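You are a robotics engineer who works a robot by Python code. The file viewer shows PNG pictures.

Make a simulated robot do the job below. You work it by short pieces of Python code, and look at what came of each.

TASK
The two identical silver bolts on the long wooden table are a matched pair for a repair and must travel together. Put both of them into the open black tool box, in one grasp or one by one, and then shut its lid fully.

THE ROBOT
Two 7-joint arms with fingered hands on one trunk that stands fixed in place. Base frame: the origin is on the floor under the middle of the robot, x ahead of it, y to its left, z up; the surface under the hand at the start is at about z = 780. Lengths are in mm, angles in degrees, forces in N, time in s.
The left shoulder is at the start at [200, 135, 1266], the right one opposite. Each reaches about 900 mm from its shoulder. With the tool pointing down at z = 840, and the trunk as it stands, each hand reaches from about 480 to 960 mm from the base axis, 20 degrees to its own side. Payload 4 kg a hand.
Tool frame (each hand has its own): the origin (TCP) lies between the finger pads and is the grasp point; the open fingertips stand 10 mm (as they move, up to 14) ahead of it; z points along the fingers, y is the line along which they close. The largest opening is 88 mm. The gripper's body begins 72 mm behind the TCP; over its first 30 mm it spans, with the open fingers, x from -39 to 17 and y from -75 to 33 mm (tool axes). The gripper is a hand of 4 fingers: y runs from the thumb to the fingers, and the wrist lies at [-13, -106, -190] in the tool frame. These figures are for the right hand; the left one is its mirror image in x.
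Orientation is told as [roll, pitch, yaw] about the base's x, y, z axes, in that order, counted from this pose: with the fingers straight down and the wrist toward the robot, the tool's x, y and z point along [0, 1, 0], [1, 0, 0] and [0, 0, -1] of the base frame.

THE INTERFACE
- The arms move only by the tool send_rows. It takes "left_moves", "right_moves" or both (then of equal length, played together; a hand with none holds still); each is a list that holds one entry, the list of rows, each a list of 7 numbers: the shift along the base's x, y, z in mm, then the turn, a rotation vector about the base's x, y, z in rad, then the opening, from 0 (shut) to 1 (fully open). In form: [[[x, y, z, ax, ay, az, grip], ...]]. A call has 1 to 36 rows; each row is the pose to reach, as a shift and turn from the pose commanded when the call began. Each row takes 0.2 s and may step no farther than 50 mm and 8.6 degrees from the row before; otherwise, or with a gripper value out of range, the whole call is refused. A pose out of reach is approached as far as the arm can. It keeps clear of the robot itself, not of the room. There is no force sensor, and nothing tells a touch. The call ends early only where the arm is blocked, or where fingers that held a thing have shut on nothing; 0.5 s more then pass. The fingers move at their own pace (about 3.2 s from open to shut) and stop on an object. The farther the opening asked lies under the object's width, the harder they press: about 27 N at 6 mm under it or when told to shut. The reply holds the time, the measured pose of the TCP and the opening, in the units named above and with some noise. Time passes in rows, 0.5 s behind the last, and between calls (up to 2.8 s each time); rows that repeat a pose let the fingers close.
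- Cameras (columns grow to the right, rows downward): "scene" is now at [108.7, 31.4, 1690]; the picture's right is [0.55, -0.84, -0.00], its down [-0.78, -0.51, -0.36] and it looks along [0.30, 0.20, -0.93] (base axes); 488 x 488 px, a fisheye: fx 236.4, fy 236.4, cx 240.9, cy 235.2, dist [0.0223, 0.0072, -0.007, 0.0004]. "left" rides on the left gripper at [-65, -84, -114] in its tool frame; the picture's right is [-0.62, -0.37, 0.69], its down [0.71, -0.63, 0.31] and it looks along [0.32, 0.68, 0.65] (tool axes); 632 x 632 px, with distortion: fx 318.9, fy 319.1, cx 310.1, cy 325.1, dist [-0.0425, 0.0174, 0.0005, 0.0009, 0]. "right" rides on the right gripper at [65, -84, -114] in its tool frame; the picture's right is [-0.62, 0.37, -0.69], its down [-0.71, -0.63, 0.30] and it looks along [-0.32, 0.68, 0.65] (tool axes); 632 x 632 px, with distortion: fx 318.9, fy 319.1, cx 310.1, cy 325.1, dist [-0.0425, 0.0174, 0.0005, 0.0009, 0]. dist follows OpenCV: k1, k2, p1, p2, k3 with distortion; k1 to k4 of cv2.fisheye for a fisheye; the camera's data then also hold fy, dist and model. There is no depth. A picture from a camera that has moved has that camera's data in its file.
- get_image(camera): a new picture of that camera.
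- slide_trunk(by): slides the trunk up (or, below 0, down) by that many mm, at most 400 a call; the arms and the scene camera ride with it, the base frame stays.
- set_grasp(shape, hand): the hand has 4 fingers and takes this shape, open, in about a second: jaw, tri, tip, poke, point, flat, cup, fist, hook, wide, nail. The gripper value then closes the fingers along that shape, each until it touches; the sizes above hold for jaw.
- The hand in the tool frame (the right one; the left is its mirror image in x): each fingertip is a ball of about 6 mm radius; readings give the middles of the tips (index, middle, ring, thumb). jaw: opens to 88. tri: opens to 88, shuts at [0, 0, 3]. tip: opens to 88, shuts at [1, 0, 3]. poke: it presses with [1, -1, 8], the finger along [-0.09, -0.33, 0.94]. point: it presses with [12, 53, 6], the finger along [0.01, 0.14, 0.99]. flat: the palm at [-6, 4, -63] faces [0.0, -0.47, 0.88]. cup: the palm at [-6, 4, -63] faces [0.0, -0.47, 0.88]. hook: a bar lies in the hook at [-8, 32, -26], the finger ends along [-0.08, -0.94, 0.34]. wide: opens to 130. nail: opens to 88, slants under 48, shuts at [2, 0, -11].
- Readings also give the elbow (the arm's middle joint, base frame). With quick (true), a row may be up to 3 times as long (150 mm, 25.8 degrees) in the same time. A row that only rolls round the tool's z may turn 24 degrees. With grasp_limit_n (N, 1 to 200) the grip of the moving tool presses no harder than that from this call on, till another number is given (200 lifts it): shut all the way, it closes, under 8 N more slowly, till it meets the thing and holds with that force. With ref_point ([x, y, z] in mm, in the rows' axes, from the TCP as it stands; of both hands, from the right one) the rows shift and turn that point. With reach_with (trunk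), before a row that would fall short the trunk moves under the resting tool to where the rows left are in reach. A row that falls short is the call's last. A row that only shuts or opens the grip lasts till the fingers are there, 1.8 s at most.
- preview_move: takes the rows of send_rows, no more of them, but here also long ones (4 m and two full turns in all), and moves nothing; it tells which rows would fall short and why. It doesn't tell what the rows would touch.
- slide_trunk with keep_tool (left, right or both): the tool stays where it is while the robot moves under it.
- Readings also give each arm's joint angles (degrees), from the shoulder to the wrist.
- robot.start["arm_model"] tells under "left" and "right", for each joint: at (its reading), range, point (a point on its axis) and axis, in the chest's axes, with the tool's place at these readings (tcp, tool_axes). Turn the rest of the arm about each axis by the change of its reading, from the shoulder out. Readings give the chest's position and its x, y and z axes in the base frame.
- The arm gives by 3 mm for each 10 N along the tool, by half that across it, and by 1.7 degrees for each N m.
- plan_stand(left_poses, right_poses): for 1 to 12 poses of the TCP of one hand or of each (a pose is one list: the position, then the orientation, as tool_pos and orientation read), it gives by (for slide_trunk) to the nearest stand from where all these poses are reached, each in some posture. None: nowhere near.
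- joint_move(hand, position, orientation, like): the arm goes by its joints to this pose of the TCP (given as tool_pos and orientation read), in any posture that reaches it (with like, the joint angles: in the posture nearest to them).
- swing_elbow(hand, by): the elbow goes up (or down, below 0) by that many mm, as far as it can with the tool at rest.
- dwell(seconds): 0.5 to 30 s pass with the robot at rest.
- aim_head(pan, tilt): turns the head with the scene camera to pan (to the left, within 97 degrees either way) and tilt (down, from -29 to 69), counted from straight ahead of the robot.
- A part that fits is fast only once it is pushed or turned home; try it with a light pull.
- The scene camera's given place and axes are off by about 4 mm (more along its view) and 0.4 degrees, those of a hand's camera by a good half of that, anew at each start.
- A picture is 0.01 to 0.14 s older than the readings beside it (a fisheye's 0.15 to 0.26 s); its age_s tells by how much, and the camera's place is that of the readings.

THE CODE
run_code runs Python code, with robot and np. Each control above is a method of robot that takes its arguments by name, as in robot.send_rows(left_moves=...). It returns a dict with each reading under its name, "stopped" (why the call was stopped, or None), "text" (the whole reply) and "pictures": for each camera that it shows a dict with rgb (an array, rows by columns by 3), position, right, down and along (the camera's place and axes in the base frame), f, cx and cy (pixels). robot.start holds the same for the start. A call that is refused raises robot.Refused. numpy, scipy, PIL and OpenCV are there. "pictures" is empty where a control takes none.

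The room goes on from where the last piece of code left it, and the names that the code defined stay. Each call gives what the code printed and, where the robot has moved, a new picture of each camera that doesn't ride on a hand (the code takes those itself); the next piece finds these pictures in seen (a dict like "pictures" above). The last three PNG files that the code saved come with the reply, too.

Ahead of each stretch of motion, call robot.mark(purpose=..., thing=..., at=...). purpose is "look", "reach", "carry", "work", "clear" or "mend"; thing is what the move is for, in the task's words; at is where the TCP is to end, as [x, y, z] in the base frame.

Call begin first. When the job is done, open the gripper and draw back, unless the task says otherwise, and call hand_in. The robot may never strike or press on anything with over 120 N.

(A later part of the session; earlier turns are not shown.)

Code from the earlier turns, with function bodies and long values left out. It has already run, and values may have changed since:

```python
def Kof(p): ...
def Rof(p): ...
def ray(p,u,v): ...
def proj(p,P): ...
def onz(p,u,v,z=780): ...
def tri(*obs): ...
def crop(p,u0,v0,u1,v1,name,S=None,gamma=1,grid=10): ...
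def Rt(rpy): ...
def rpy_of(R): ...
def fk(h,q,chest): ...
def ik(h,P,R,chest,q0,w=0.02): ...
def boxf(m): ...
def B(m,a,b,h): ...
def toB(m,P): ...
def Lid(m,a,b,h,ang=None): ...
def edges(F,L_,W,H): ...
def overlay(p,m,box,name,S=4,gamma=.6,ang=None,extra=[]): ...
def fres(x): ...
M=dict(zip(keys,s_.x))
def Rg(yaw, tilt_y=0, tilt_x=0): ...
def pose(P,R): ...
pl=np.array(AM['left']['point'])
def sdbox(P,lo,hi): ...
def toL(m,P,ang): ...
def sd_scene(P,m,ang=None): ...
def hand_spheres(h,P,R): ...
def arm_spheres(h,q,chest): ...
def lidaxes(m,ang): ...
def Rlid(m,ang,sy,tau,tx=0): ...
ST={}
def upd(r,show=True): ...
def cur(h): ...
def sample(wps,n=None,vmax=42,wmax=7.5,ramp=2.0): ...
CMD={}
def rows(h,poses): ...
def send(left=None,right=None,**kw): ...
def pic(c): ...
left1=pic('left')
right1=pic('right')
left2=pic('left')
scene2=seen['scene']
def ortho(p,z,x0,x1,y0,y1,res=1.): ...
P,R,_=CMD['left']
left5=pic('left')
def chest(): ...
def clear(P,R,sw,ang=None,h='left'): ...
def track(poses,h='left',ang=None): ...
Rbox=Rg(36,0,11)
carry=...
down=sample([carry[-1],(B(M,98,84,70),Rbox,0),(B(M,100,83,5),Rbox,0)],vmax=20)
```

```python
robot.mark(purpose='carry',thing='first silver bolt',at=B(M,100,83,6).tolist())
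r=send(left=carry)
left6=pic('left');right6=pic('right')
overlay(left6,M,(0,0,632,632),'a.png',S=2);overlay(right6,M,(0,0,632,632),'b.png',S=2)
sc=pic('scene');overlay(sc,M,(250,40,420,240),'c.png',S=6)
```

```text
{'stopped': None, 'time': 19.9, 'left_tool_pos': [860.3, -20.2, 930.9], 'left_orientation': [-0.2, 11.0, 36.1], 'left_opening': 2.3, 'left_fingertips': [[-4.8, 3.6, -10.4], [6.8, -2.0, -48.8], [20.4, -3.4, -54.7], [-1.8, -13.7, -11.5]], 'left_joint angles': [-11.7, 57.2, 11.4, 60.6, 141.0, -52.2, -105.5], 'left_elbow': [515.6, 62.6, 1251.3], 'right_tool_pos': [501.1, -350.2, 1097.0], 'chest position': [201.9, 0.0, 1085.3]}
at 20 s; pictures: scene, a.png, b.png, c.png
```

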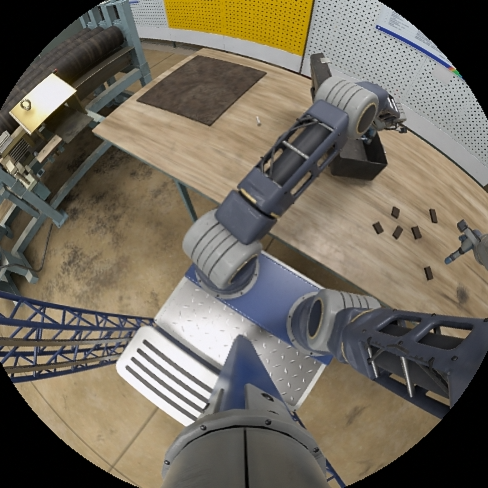

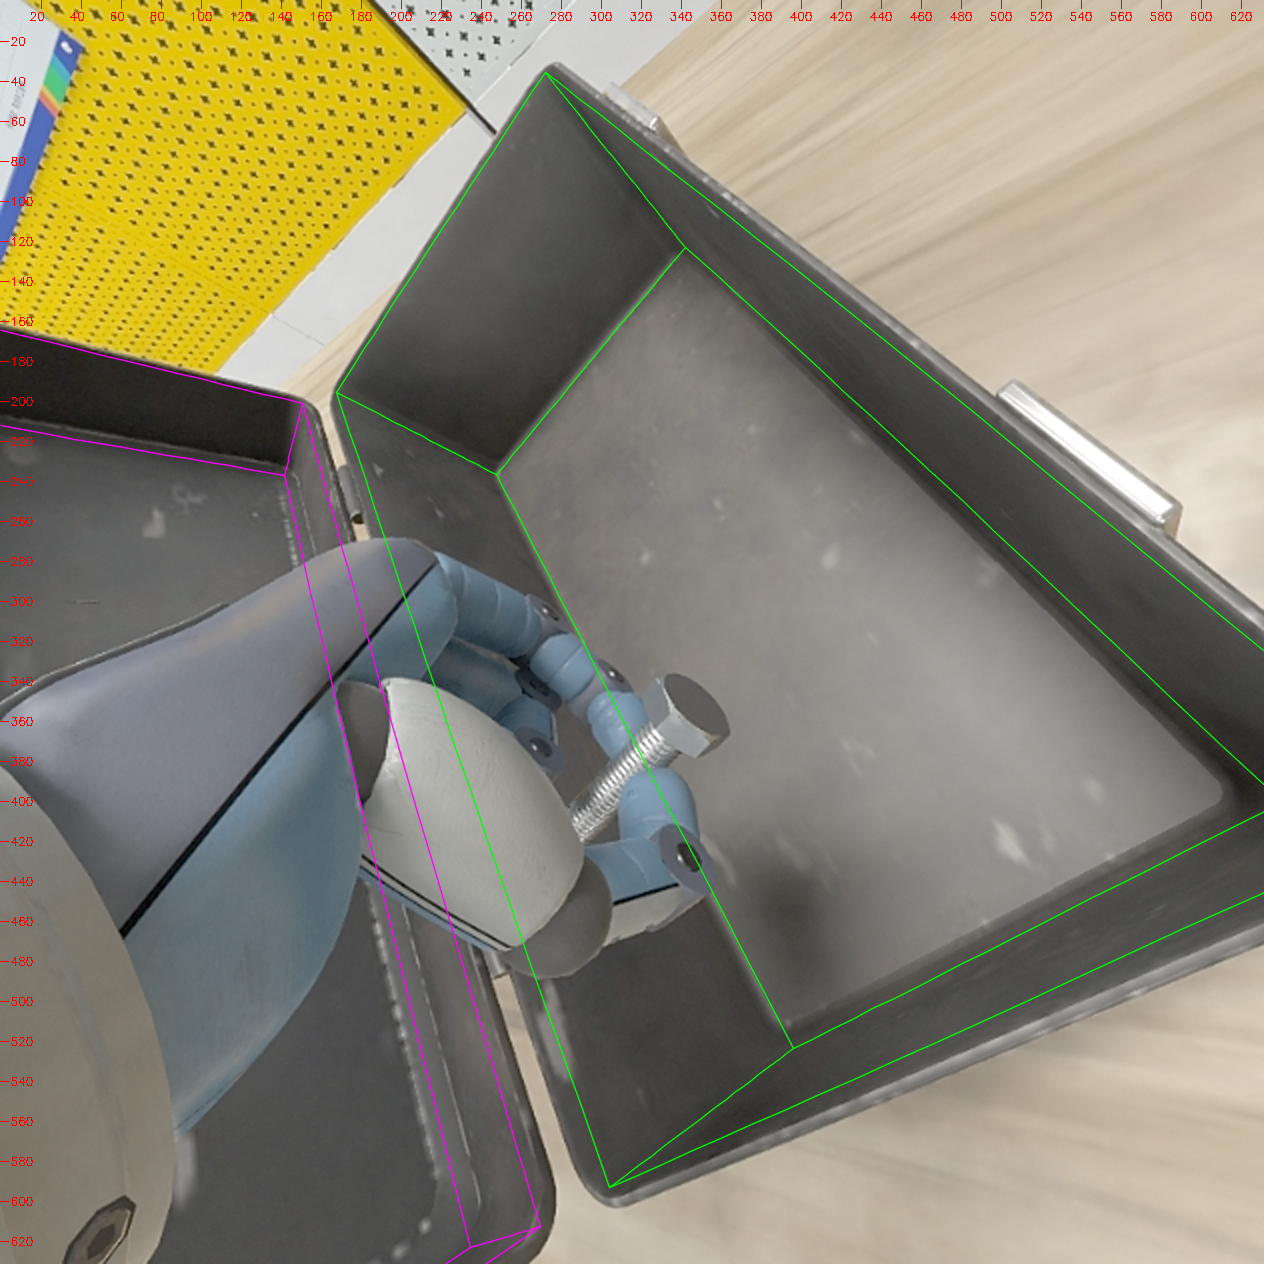

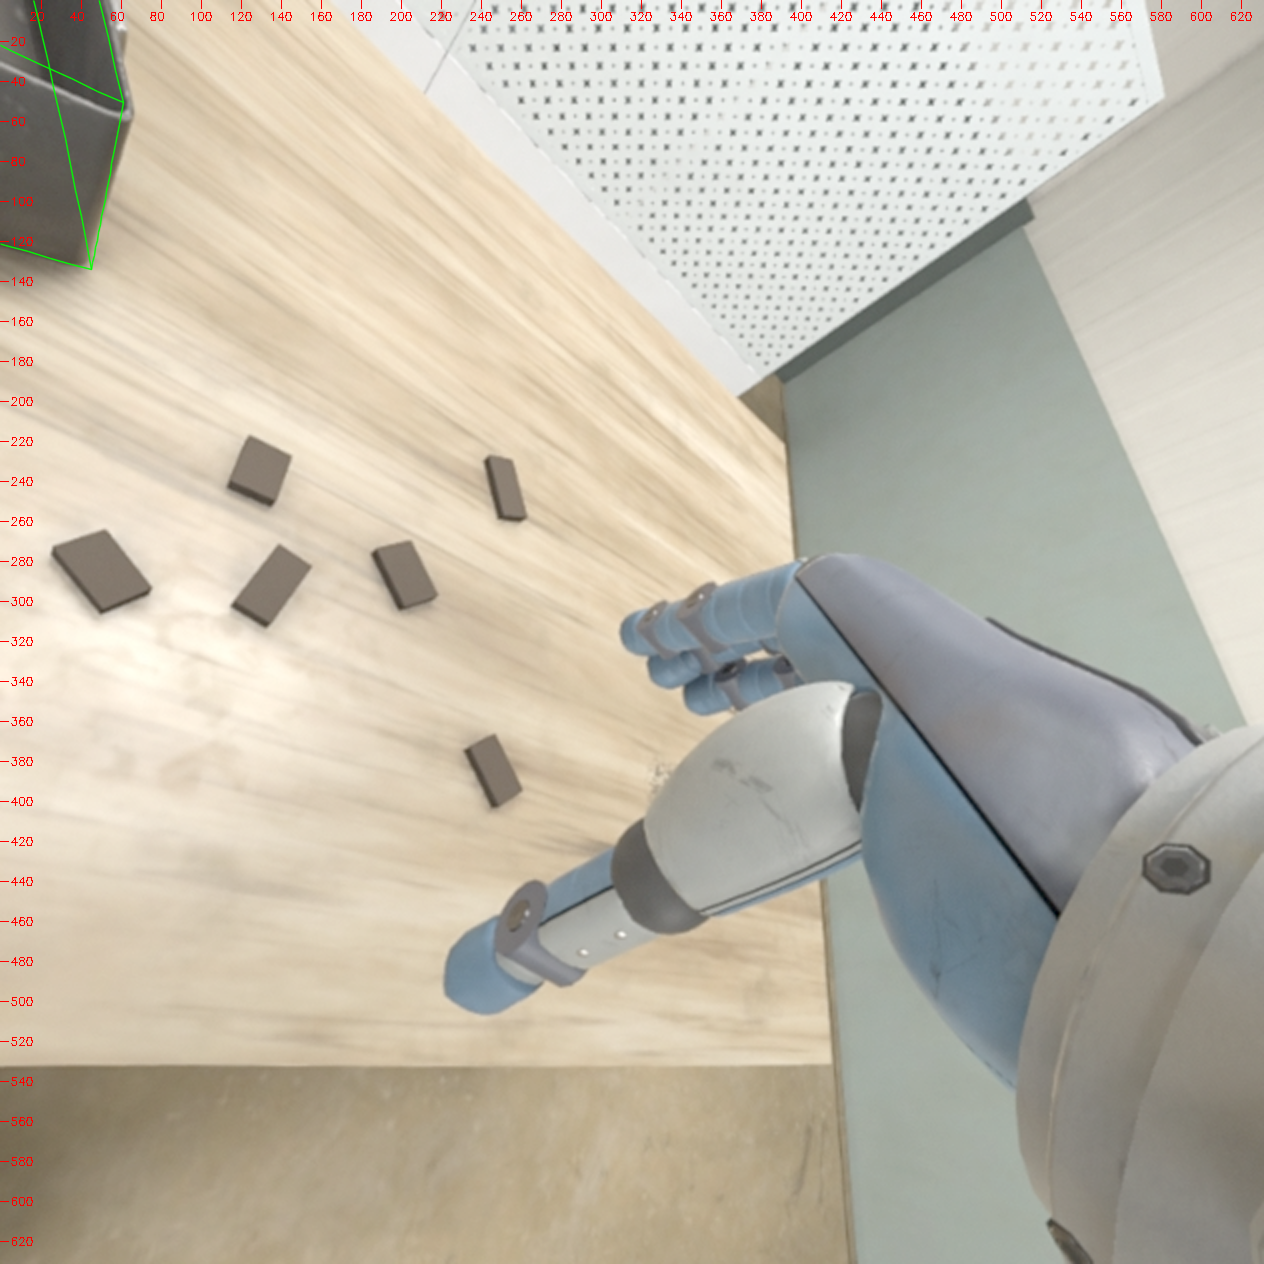

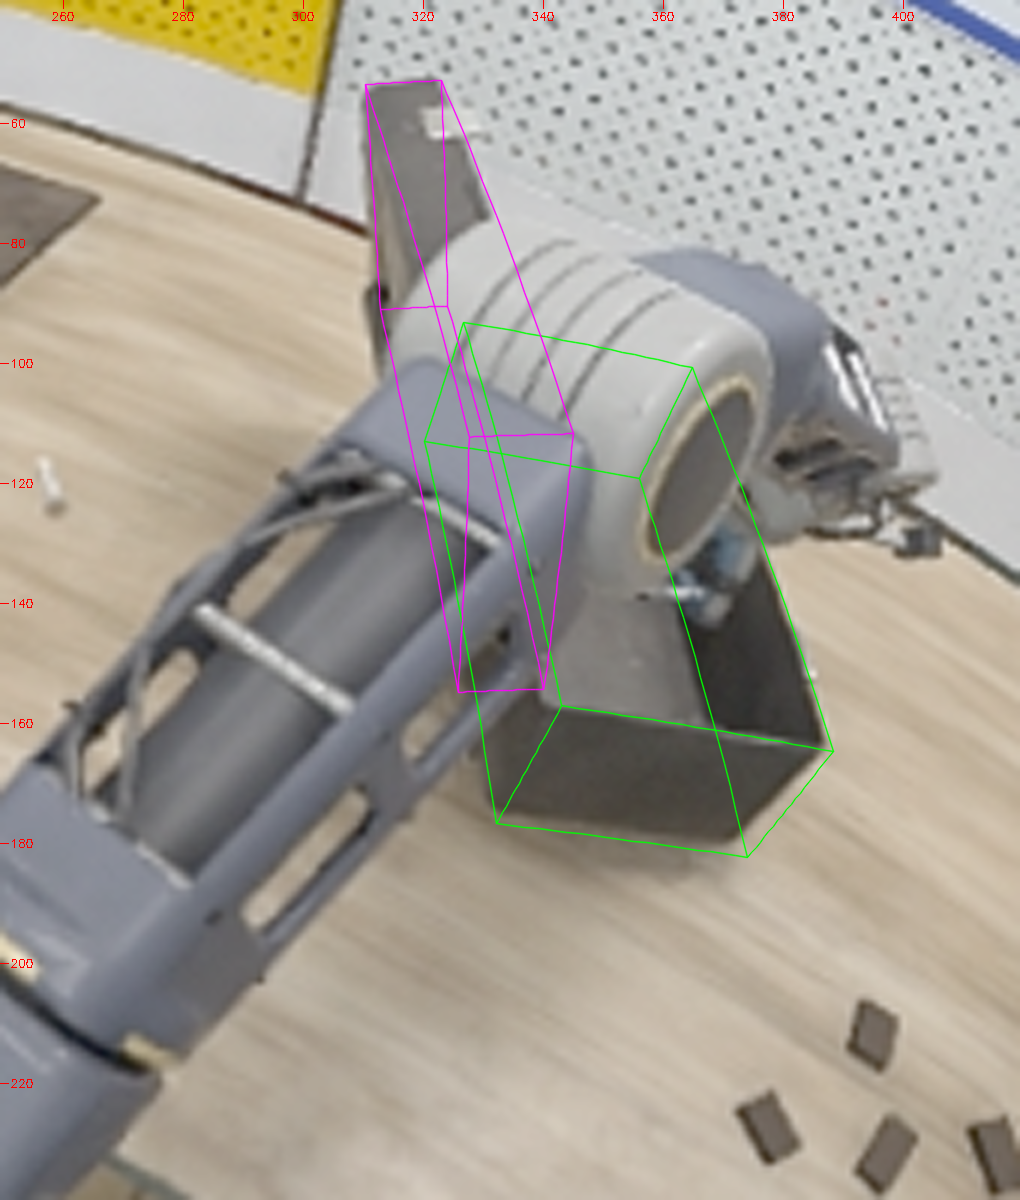

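```python
for p,n,pts in((left6,'l6',[(414.5,278.5),(505,421),(547,394),(323,278),(428,218),(495,287),(428,373)]),(right1,'r1',[(278.3,247),(295,242.5),(293,273),(272,205.5)]),(right0,'r0',[(232.5,281.3),(210,244),(249,275.5),(244.5,305)])):
    for uv in pts: print(n,uv,toB(M,onz(p,*uv,785)))
print(tri((left6,414.5,278.5),(right1,278.3,247),(right0,232.5,281.3)))
print(tri((left6,323,278),(right1,272,205.5),(right0,210,244)))
print(tri((left6,428,218),(right1,295,242.5),(right0,249,275.5)))
print(tri((left6,495,287),(right1,293,273),(right0,244.5,305)))
print('rim',toB(M,tri((left6,277,31),(right1,337.5,156),(right0,286.5,199))[0]),toB(M,tri((left6,303,604),(right1,242,254),(right0,185,301.5))[0]),toB(M,tri((right6,66,59),(right0,276.5,334))[0]))
print(toB(M,left6['position']))
print([clear(*d[:2],12) for d in down[-3:]])
```

```text
l6 (414.5, 278.5) [161.1 137.5   5. ]
l6 (505, 421) [ 26.5 122.1   5. ]
l6 (547, 394) [ 28.  155.2   5. ]
l6 (323, 278) [235.4  64.1   5. ]
l6 (428, 218) [199.2 181.2   5. ]
l6 (495, 287) [109.6 179.4   5. ]
l6 (428, 373) [85.6 97.   5. ]
r1 (278.3, 247) [158.3 134.4   5. ]
r1 (295, 242.5) [196.8 178.5   5. ]
r1 (293, 273) [114.7 177.5   5. ]
r1 (272, 205.5) [257.3 108.6   5. ]
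r0 (232.5, 281.3) [157.8 136.6   5. ]
r0 (210, 244) [230.5  63.1   5. ]
r0 (249, 275.5) [196.2 180.2   5. ]
r0 (244.5, 305) [108.  177.8   5. ]
(array([958.3, -22.2, 781.4]), [1.1, 0.6, 1.5])
(array([967.8,  60.2, 816.2]), [4.3, 14.7, 18.2])
(array([1013.4,  -41.7,  781.7]), [0.9, 0.5, 1.3])
(array([933.5, -82.5, 785.1]), [1.6, 3.6, 2.3])
rim [396.1 198.1 118.8] [ -4.6  -6.3 120.9] [  1.6 197.9 116.3]
[ 22.8 157.7 278.1]
[(21, 11, 11, 17, 642), (14, 11, 9, 16, 643), (12, 11, 8, 16, 644)]
at 20 s; pictures: none, as the robot has not moved
```

```python
for a,b,yaw,tx in[(70,88,38,20),(75,88,38,18),(80,88,36,16),(100,86,36,11),(115,90,34,8),(120,92,32,6),(125,92,32,5),(130,92,32,3)]:
    print(a,b,yaw,tx,clear(B(M,a,b,8),Rg(yaw,0,tx),12))
```

```text
70 88 38 20 (12, 9, 10, 17, 646)
75 88 38 18 (11, 9, 12, 17, 645)
80 88 36 16 (11, 9, 12, 17, 644)
100 86 36 11 (10, 11, 11, 17, 646)
115 90 34 8 (6, 11, 9, 17, 651)
120 92 32 6 (6, 11, 9, 17, 650)
125 92 32 5 (5, 11, 8, 17, 651)
130 92 32 3 (5, 11, 9, 17, 651)
at 20 s; pictures: none, as the robot has not moved
```

```python
Rb1=Rg(35,0,16);T1=B(M,80,90,7)
robot.mark(purpose='carry',thing='first silver bolt',at=T1.tolist())
down=sample([CMD['left'],(T1+[0,0,55],Rb1,0),(T1,Rb1,0)],vmax=20)
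r=send(left=down)
left7=pic('left');overlay(left7,M,(0,0,632,632),'a.png',S=2);print(T1)
```

```text
{'stopped': None, 'time': 22.3, 'left_tool_pos': [866.5, -18.6, 787.0], 'left_orientation': [-0.1, 15.8, 35.1], 'left_opening': 2.3, 'left_fingertips': [[-4.8, 3.6, -10.4], [6.8, -2.0, -48.8], [20.4, -3.4, -54.7], [-1.8, -13.7, -11.5]], 'left_joint angles': [-9.8, 74.4, 14.4, 51.2, 138.3, -47.2, -105.8], 'left_elbow': [548.9, 65.6, 1153.7], 'right_tool_pos': [501.1, -350.2, 1097.1], 'chest position': [201.9, 0.0, 1085.3]}
[863.7 -20.7 787. ]
at 22 s; pictures: scene, a.png
```

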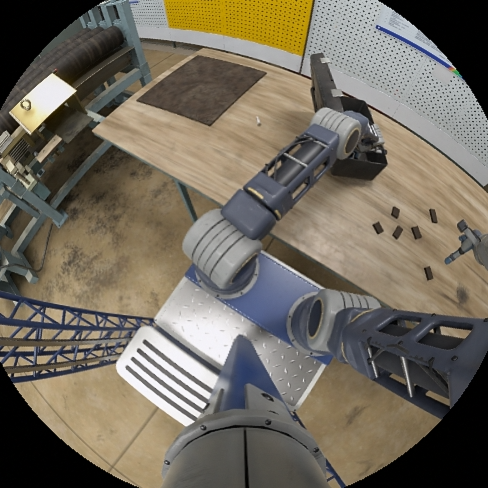

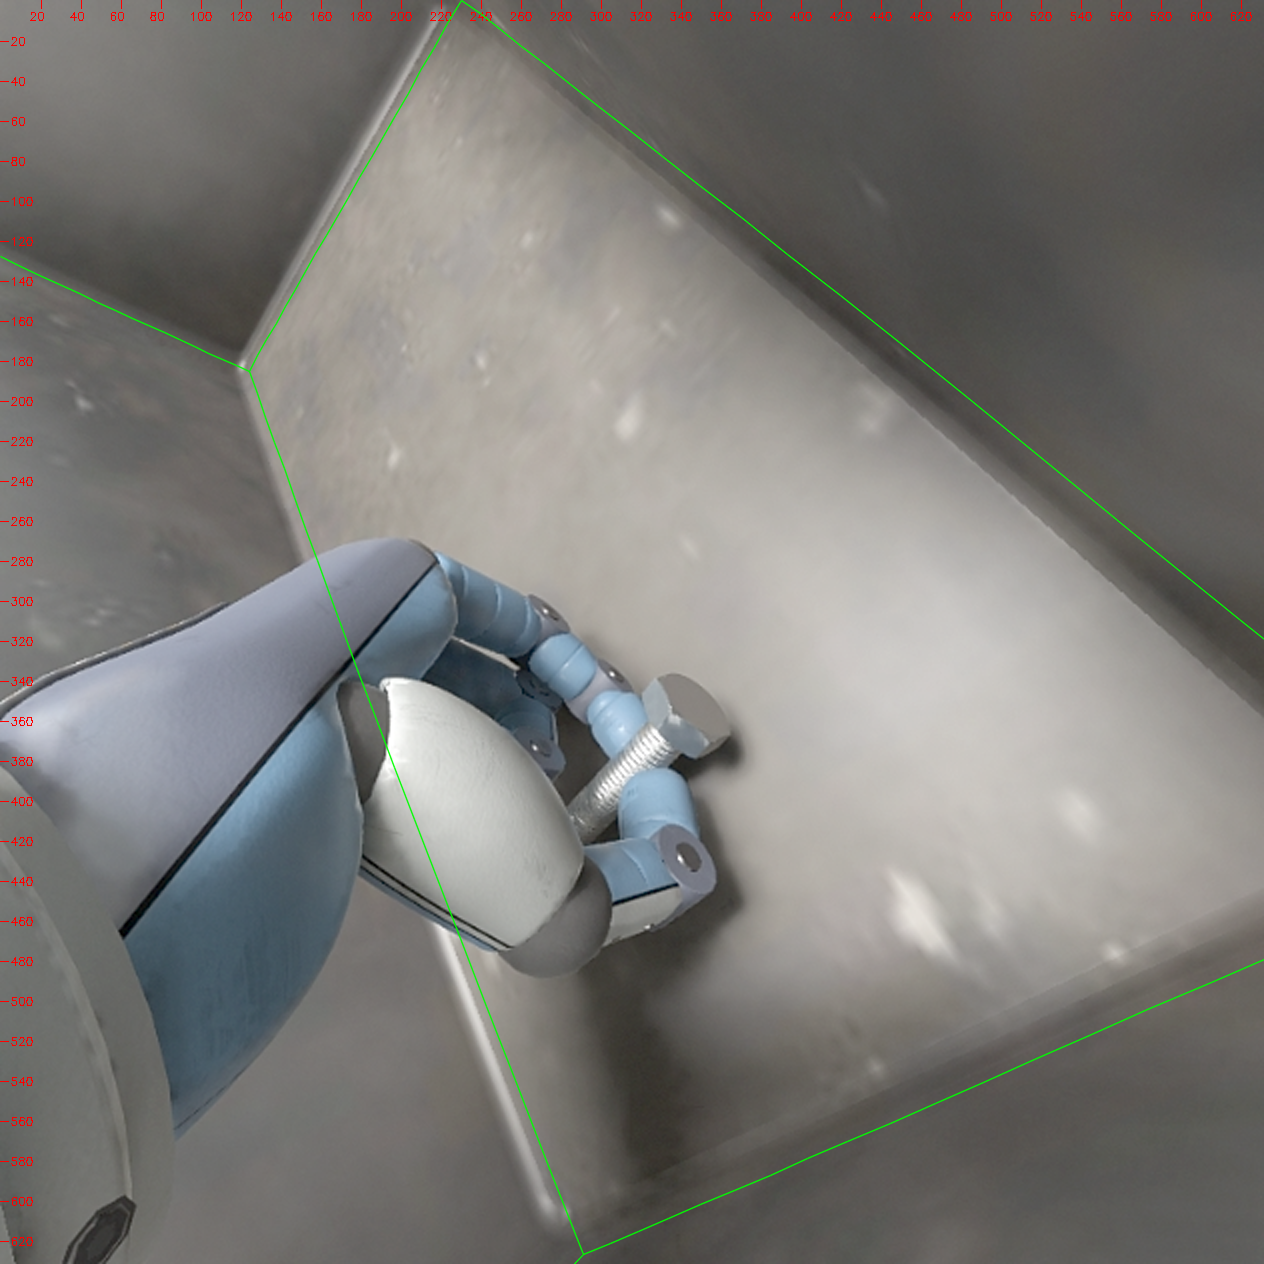

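```python
print('floor',tri((left6,414.5,278.5),(left7,314,211)),tri((left6,547,394),(left7,538,405)),tri((left6,505,421),(left7,459,459)))
print('b1',onz(left1,346.5,173.3,790),onz(left1,326,182.5,786))
# middle knuckle in the tool frame
P,R=cur('left');o,d=ray(left7,270,373);o=R.T@(o-P);d=R.T@d;print('knuckle',o+d*(2-o[0])/d[0])
Pq,Rq=np.array([446.7,746.4,845.9]),Rt([.1,0,104]);o,d=ray(left2,282,371);o=Rq.T@(o-Pq);d=Rq.T@d;print('knuckle open',o+d*(0-o[0])/d[0])
o,d=ray(left2,264,334);o=Rq.T@(o-Pq);d=Rq.T@d;print('knuckle2 open',o+d*(0-o[0])/d[0])
_sd=sd_scene
def sd_scene(P,m,ang=None):
    d,dl=_sd(P,m,ang);Ql=toL(m,P,m['ang'] if ang is None else ang)
    return d,np.minimum(dl,sdbox(Ql,(105,85,50),(285,115,80)))
G1=np.array([837,410,776.]);Rg1=Rg(122,-20)
print(Rg1@[13,-106,-190])
g=0.32
back=sample([(T1,Rb1,g),(T1+[0,0,60],Rb1,g),(B(M,70,90,150),Rg(36,0,12),g),(B(M,-40,75,170),Rg(38,0,10),g),(B(M,-105,-50,170),Rg(45,0,8),g),(np.array([600,230,935.]),Rg(62,-6,3),g),(np.array([690,390,880.]),Rg(100,-15),g),(G1+[-12,-2,55],Rg1,g)],vmax=44,ramp=2)
track(back);print(clear(G1,Rg1,0))
print(len(back),robot.preview_move(left_moves=rows('left',back+[(G1,Rg1,g)]))['text'])
```

```text
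floor (array([956.1, -23. , 787.9]), [0.5, 0.5]) (array([ 850.3, -102. ,  768.9]), [0.7, 0.7]) (array([833.3, -74.2, 786.5]), [0.9, 0.9])
b1 [815.8 398.4 790. ] [864.5 435.8 786. ]
knuckle [  2.   -1.  -32.5]
knuckle open [  0.    1.6 -26.3]
knuckle2 open [  0.   25.3 -28.1]
[  -9.3 -130.8  174.1]
0 [863.7 -20.7 801.1] [  -9.6   72.8   14.9   52.3  138.7  -48.  -106.4] 0.0 (19, 9, 24, 16, 643) -5 45
1 [863.7 -20.7 829.4] [  -9.2   69.7   15.6   53.6  139.2  -49.8 -107.2] 0.0 (27, 8, 29, 16, 640) -3 51
2 [863.  -21.1 871.7] [  -9.    65.3   16.2   55.2  139.8  -52.4 -107.9] 0.0 (39, 5, 38, 16, 637) 7 61
3 [859.  -23.4 913.8] [  -9.8   60.2   15.5   58.3  139.3  -53.8 -106.2] 0.0 (41, 4, 60, 16, 630) 33 62
4 [834.7 -36.7 939.8] [ -12.2   53.9   13.9   66.4  138.   -52.7 -100.5] 0.0 (48, 1, 66, 4, 610) 64 66
5 [797.  -54.6 946.8] [-15.1  48.4  12.6  76.3 136.7 -50.3 -93.7] 0.0 (46, 0, 65, 4, 581) 65 65
6 [756.5 -66.2 949.9] [-18.2  43.3  11.3  85.8 135.2 -48.  -86.7] 0.0 (39, 4, 56, 4, 549) 56 56
7 [715.4 -58.  950. ] [-20.3  37.9   9.5  96.3 133.2 -44.8 -79.7] 0.0 (44, 3, 36, 4, 509) 36 36
8 [678.4 -37.5 950. ] [-21.4  32.9   7.6 106.  131.  -41.7 -73.8] 0.0 (57, 3, 35, 4, 469) 35 35
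9 [646.7  -9.5 950. ] [-21.9  28.4   5.5 114.7 128.4 -38.7 -68.5] 0.0 (80, 3, 47, 3, 430) 47 47
10 [627.8  28.  949.8] [-21.   25.    2.6 121.3 125.2 -35.5 -64.2] 0.0 (108, 3, 47, 3, 399) 47 47
11 [617.7  69.  948.2] [-19.5  22.7  -1.1 126.4 120.6 -31.7 -60. ] 0.0 (134, 0, 48, 2, 374) 48 48
12 [610.3 110.7 945.8] [-17.8  21.4  -5.3 130.4 114.3 -27.8 -55.2] 0.0 (162, 0, 63, 7, 354) 63 63
13 [604.8 152.6 942.8] [-15.8  20.9  -9.9 133.3 106.4 -24.  -48.9] 0.0 (191, 1, 83, 11, 339) 83 83
14 [601.2 194.6 939. ] [-13.1  21.3 -14.1 135.   96.7 -20.8 -40.6] 0.0 (209, 11, 70, 11, 330) 70 70
15 [600.2 236.7 934.1] [ -9.   22.7 -16.6 135.3  86.7 -19.  -30.8] 0.0 (223, 11, 72, 11, 329) 72 72
16 [607.4 277.6 926.5] [ -4.9  25.9 -18.1 132.8  82.2 -18.3 -23.8] 0.0 (236, 11, 84, 11, 342) 84 84
17 [620.9 313.1 917.3] [ -2.   30.1 -19.3 128.4  84.6 -18.1 -21.8] 0.0 (248, 11, 104, 11, 364) 104 104
18 [637.9 342.9 907.3] [  0.7  34.4 -19.2 122.8  91.9 -19.  -23.7] 0.0 (258, 11, 119, 10, 392) 119 119
19 [657.5 367.4 896.7] [  4.1  38.6 -16.9 116.4 100.8 -21.9 -27. ] 0.0 (264, 11, 116, 10, 422) 116 110
20 [679.7 385.2 885.2] [  7.   43.  -13.9 109.3 109.1 -26.5 -29.3] 0.0 (264, 11, 112, 10, 455) 112 95
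21 [707.  395.  872.3] [  8.9  47.9 -10.9 100.7 116.5 -32.4 -30.5] 0.0 (247, 10, 100, 10, 491) 100 75
22 [744.9 402.3 858. ] [ 10.4  54.5  -7.7  88.5 123.7 -40.2 -32.2] 0.0 (220, 10, 68, 10, 539) 68 53
23 [784.8 406.6 844.3] [ 11.3  62.   -5.2  74.  129.2 -48.8 -34.2] 0.0 (192, 10, 42, 10, 588) 42 37
24 [811.6 407.8 835.4] [ 11.6  67.9  -3.7  62.3 132.3 -55.3 -35.9] 0.0 (173, 10, 25, 10, 620) 25 25
25 [825. 408. 831.] [ 11.7  71.4  -3.   55.4 133.7 -59.  -37. ] 0.0 (163, 10, 16, 10, 636) 16 16
(140, 10, 24, 10, 658)
26 every row is in reach
left fingertips at the last pose, as now bent (base frame): [[837.0, 415.0, 787.0], [820.0, 397.0, 820.0], [808.0, 387.0, 820.0], [844.0, 398.0, 787.0]]
at 22 s; pictures: scene
```

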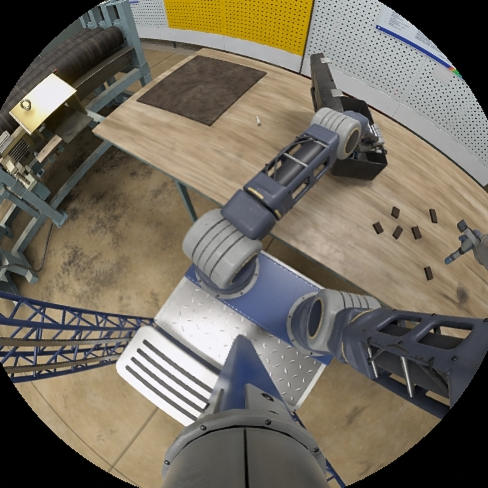

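```python
U=B(M,72,90,145)
robot.mark(purpose='clear',thing='first silver bolt',at=U.tolist())
up=[(T1,Rb1,g)]+sample([(T1,Rb1,g),(T1+[0,0,60],Rb1,g),(U,Rg(36,0,12),g)],vmax=35,ramp=2)
r=send(left=up)
left8=pic('left');overlay(left8,M,(0,0,632,632),'a.png',S=2)
```

```text
{'stopped': None, 'time': 24.8, 'left_tool_pos': [859.5, -23.7, 924.5], 'left_orientation': [-0.3, 12.0, 36.1], 'left_opening': 28.7, 'left_fingertips': [[-1.4, 19.3, -10.3], [7.1, -3.2, -39.9], [21.1, -6.3, -47.4], [-1.1, -20.9, -12.1]], 'left_joint angles': [-9.1, 58.8, 17.4, 59.5, 136.4, -54.4, -103.9], 'left_elbow': [519.3, 74.4, 1242.1], 'right_tool_pos': [501.2, -350.2, 1097.0], 'chest position': [201.9, 0.0, 1085.3]}
at 25 s; pictures: scene, a.png
```

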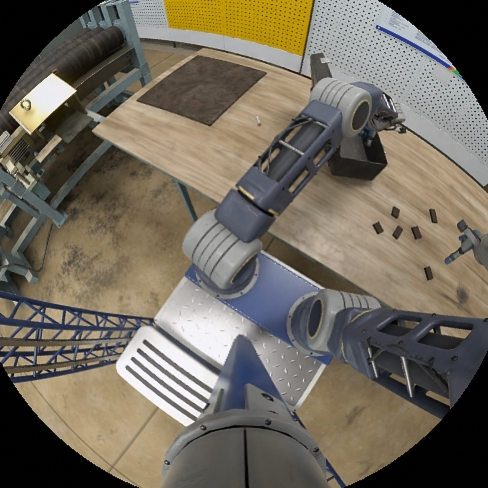

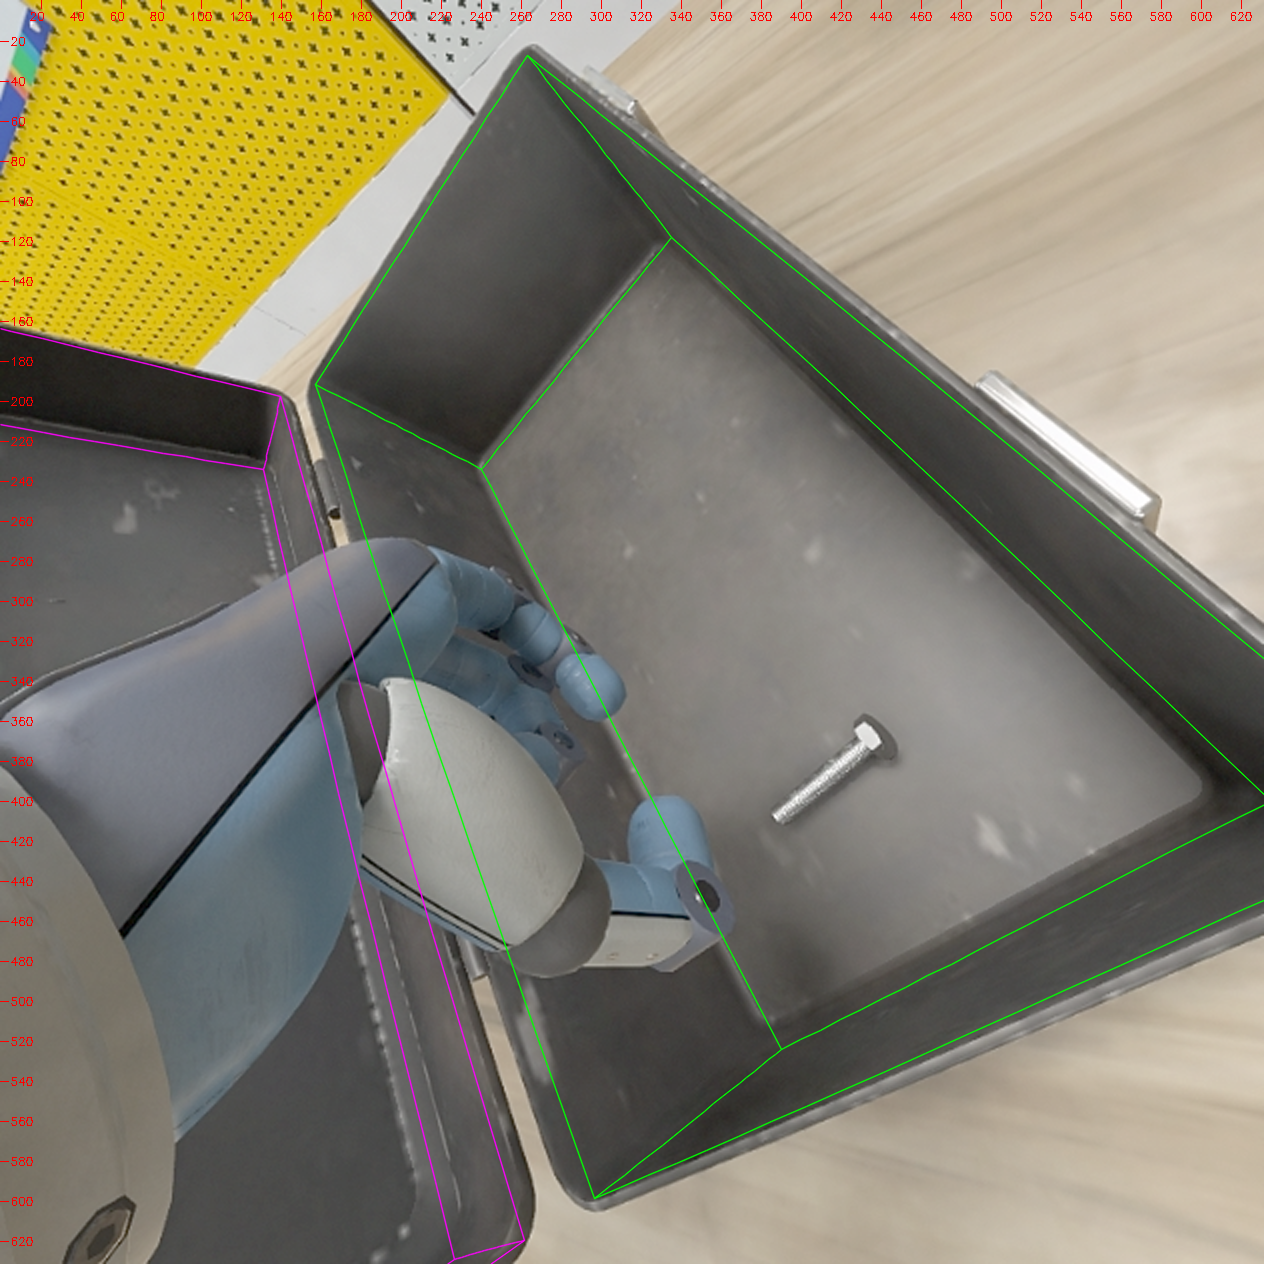

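```python
print(toB(M,onz(left8,438,367,795)),toB(M,onz(left8,389,409,791)))
pre=G1+[-12,10,45]
back=sample([CMD['left'],(B(M,-40,75,170),Rg(38,0,10),g),(B(M,-105,-50,170),Rg(45,0,8),g),(np.array([600,230,935.]),Rg(62,-6,3),g),(np.array([690,395,880.]),Rg(100,-15),g),(pre,Rg1,g)],vmax=44,ramp=2)
print([min(clear(P,R,12)[0],clear(P,R,12)[2]) for P,R,_ in back])
robot.mark(purpose='reach',thing='second silver bolt',at=G1.tolist())
r=send(left=back)
left9=pic('left');crop(left9,0,0,632,632,'a.png',S=2,grid=50)
u,v=proj(left9,[842,415,786])[0].astype(int);print(u,v);crop(left9,u-75,v-75,u+75,v+75,'c.png')
```

```text
[ 79.8 111.9  15. ] [75.4 57.1 11. ]
[45, 40, 42, 39, 33, 38, 49, 46, 51, 68, 79, 69, 73, 87, 108, 120, 118, 114, 101, 73, 50, 35, 27]
{'stopped': None, 'time': 30.5, 'left_tool_pos': [827.1, 421.6, 820.2], 'left_orientation': [-20.0, -0.3, 122.2], 'left_opening': 28.7, 'left_fingertips': [[-1.4, 19.3, -10.3], [7.1, -3.2, -39.9], [21.1, -6.3, -47.4], [-1.1, -20.9, -12.1]], 'left_joint angles': [12.5, 73.7, -3.9, 52.2, 134.4, -59.0, -38.4], 'left_elbow': [546.0, 214.2, 1151.3], 'right_tool_pos': [501.2, -349.9, 1097.2], 'chest position': [201.9, 0.3, 1085.7]}
379 419
at 30 s; pictures: scene, a.png, c.png
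```

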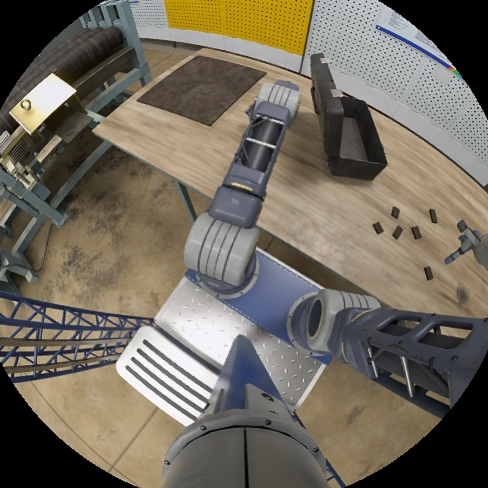

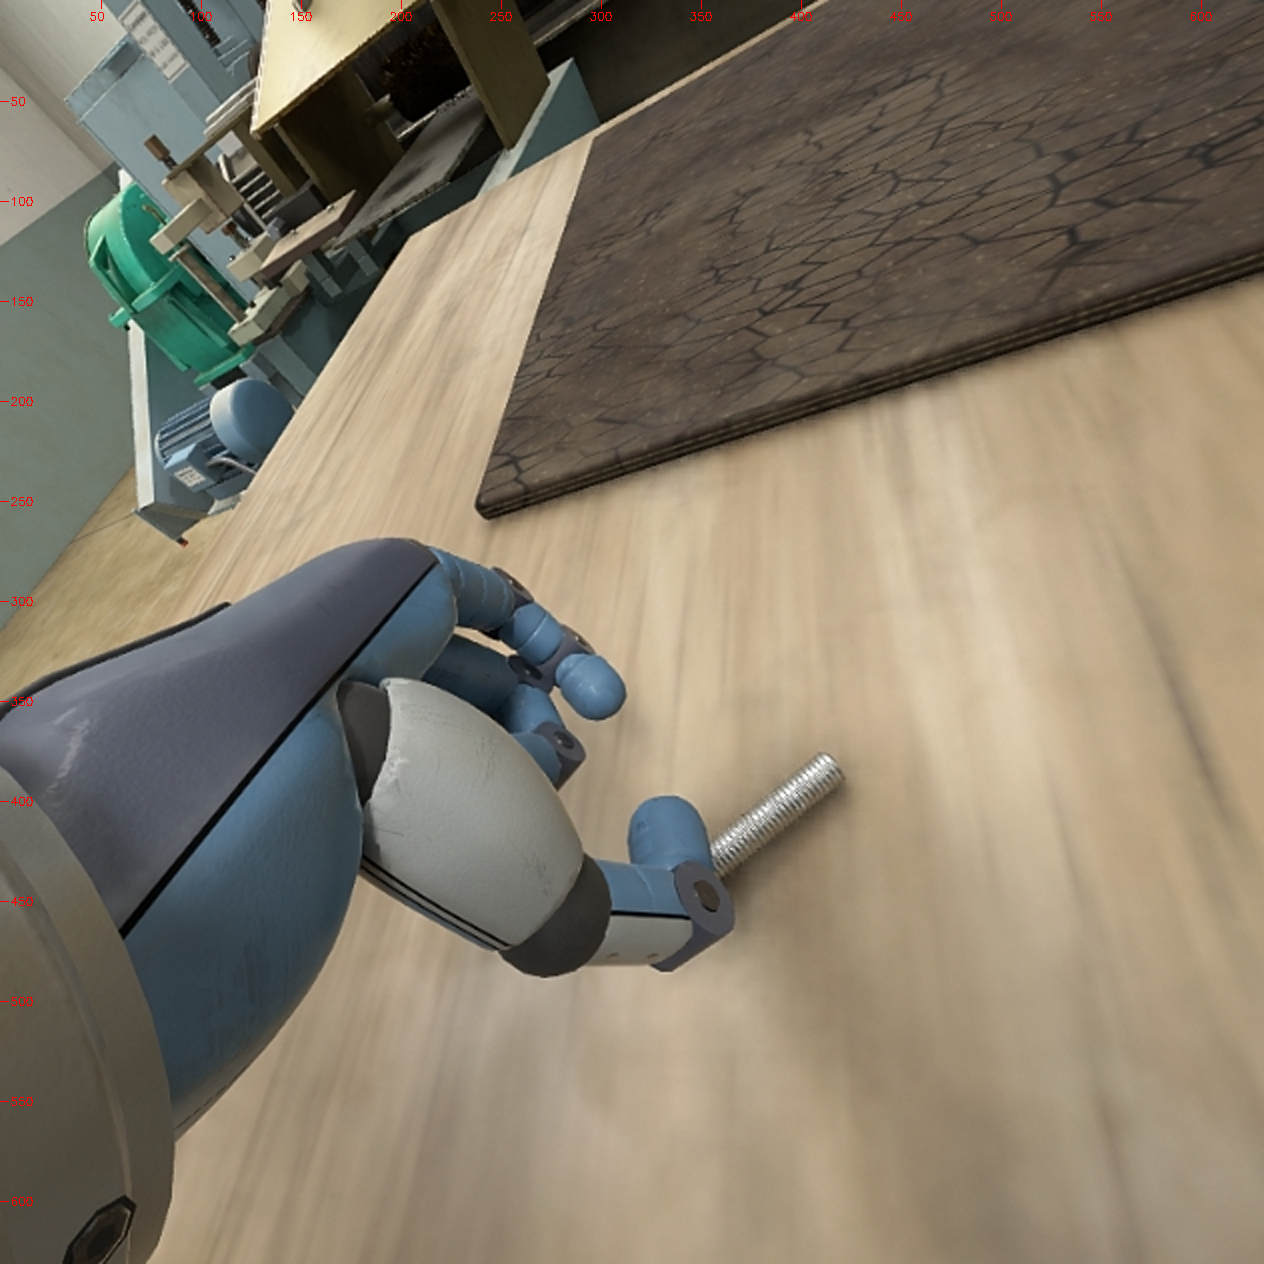

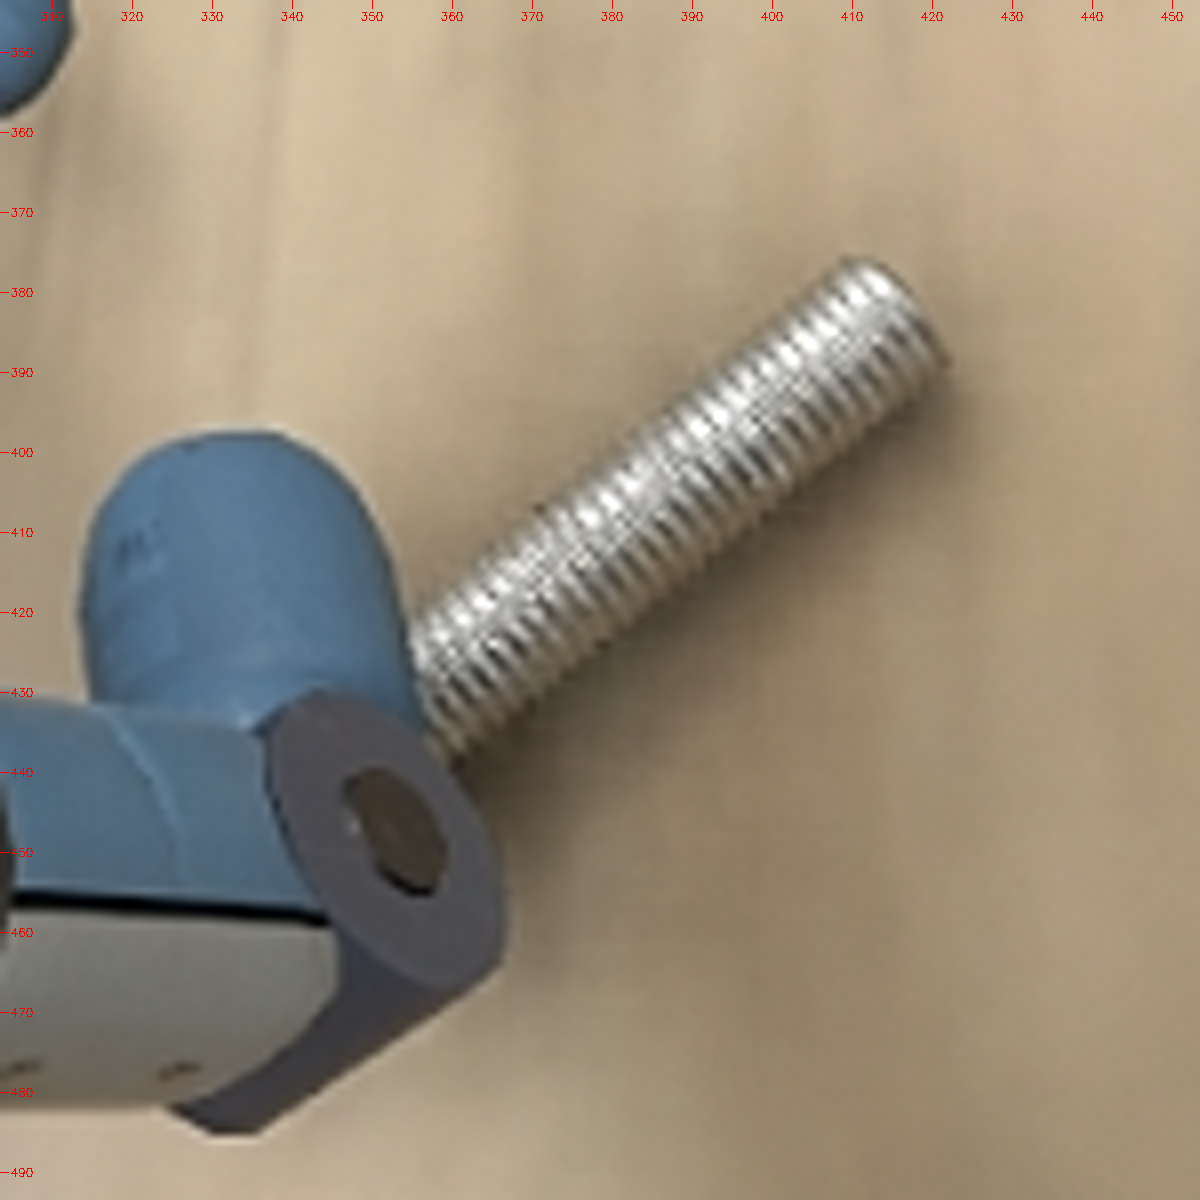

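```python
t=onz(left9,416-5,382.5+4,785.5);h=onz(left9,358-5,430+4,788.3);d=(h-t)/np.linalg.norm(h-t)
print(t,h,np.degrees(np.arctan2(-d[1],-d[0])),'grasp',t+d*33)
print(tri((left9,416,382.5),(left1,326,182.5)))
Gp=t+d*33
robot.mark(purpose='reach',thing='second silver bolt',at=Gp.tolist())
r=upd(robot.set_grasp(shape='tip',hand='left'))
left10=pic('left');crop(left10,250,280,480,520,'c.png')
```

```text
[858.9 432.8 785.5] [828.9 407.1 788.3] 40.540019446588445 grasp [833.9 411.4 787.8]
(array([862. , 435.1, 787. ]), [0.9, 0.9])
{'stopped': None, 'time': 31.4, 'left_tool_pos': [827.3, 421.5, 820.4], 'left_orientation': [-20.1, -0.2, 122.3], 'left_opening': 82.4, 'left_fingertips': [[0.1, 45.9, 3.3], [7.1, -3.2, -39.9], [21.1, -6.3, -47.4], [-0.9, -48.4, 2.3]], 'left_joint angles': [12.5, 73.7, -3.9, 52.2, 134.4, -58.9, -38.4], 'left_elbow': [546.0, 214.2, 1151.3], 'right_tool_pos': [501.1, -349.9, 1097.2], 'chest position': [201.9, 0.3, 1085.7]}
at 31 s; pictures: scene, c.png
```

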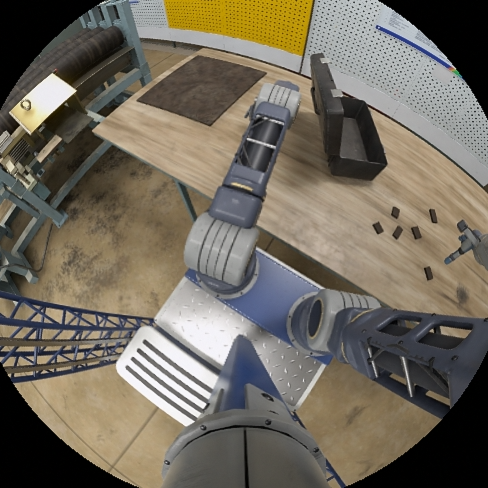

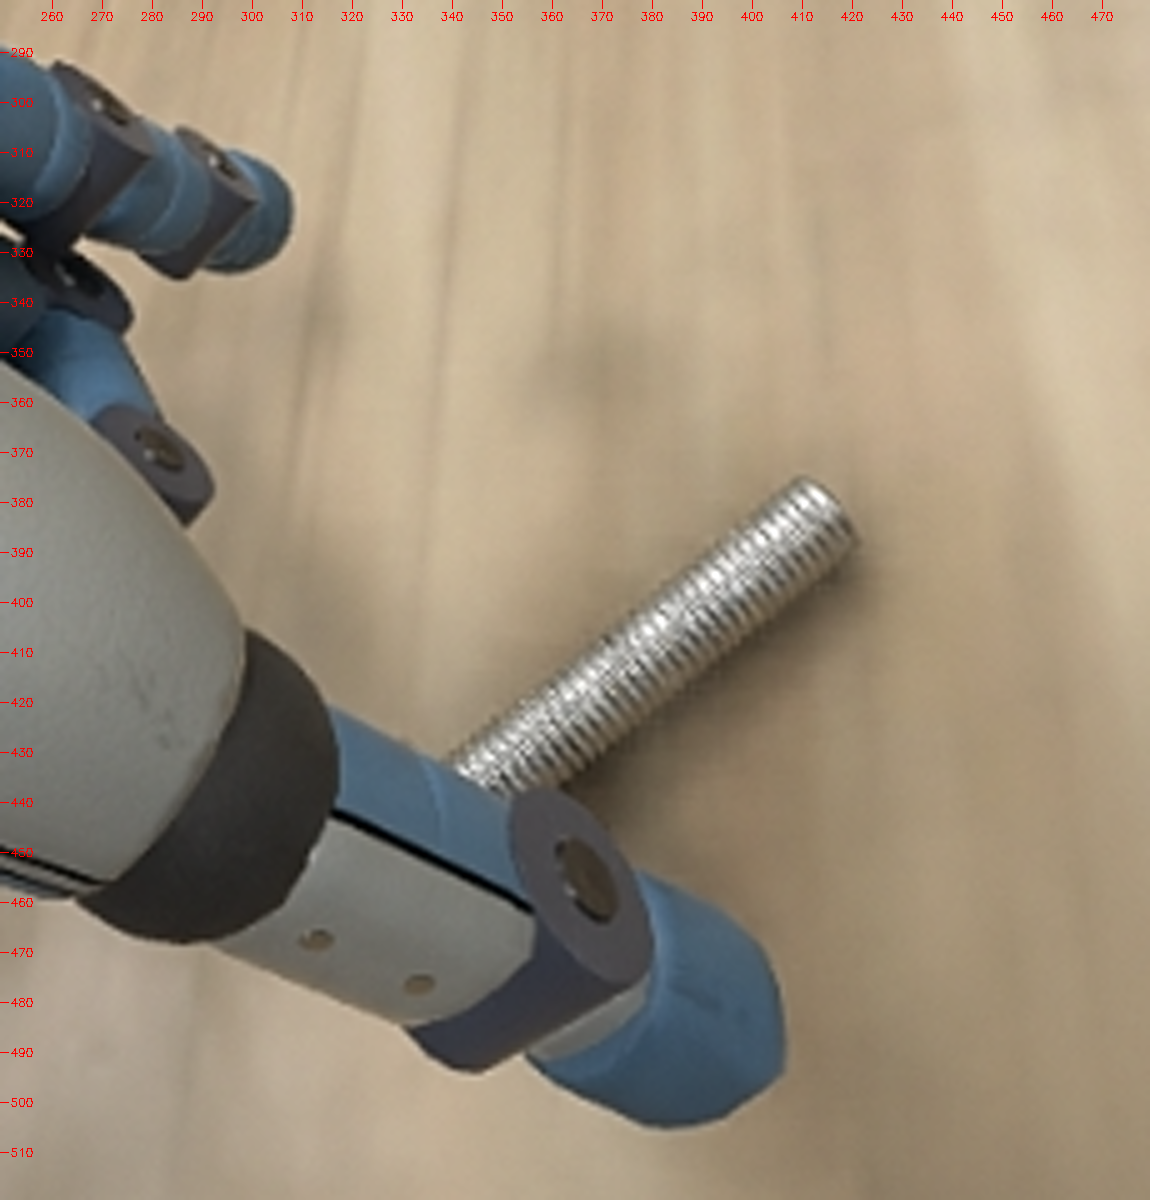

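```python
CMD['left']=(*cur('left'),0.94)
Rg1=Rg(126,-20)
G1=np.array([Gp[0],Gp[1],787.0])-Rg1@[-1,-2,3]
print(G1,clear(G1,Rg1,0))
pp=sample([(CMD['left'][0],CMD['left'][1],0.32),(G1+[0,0,16],Rg1,0.32),(G1,Rg1,0.32)],n=9)
robot.mark(purpose='reach',thing='second silver bolt',at=G1.tolist())
r=send(left=pp,grasp_limit_n=9)
left11=pic('left');crop(left11,240,290,440,490,'c.png')
P,R=cur('left');print(P+np.array(ST['left_fingertips'])@R.T)
```

```text
[831.1 411.8 789.5] (143, 10, 20, 10, 658)
{'stopped': None, 'time': 33.5, 'left_tool_pos': [831.7, 411.4, 790.0], 'left_orientation': [-20.0, -0.1, 125.7], 'left_opening': 28.2, 'left_fingertips': [[-0.3, 20.7, 3.1], [6.5, -3.3, -40.3], [21.1, -6.3, -47.4], [0.7, -21.4, 3.2]], 'left_joint angles': [12.0, 79.6, -2.9, 44.8, 135.7, -63.1, -36.6], 'left_elbow': [551.5, 213.6, 1114.7], 'right_tool_pos': [501.1, -349.9, 1097.2], 'chest position': [201.9, 0.3, 1085.8]}
[[820.7 429.  787.2]
 [817.5 397.1 825.6]
 [806.1 385.2 827.3]
 [844.5 394.3 786.7]]
at 34 s; pictures: scene, c.png
```

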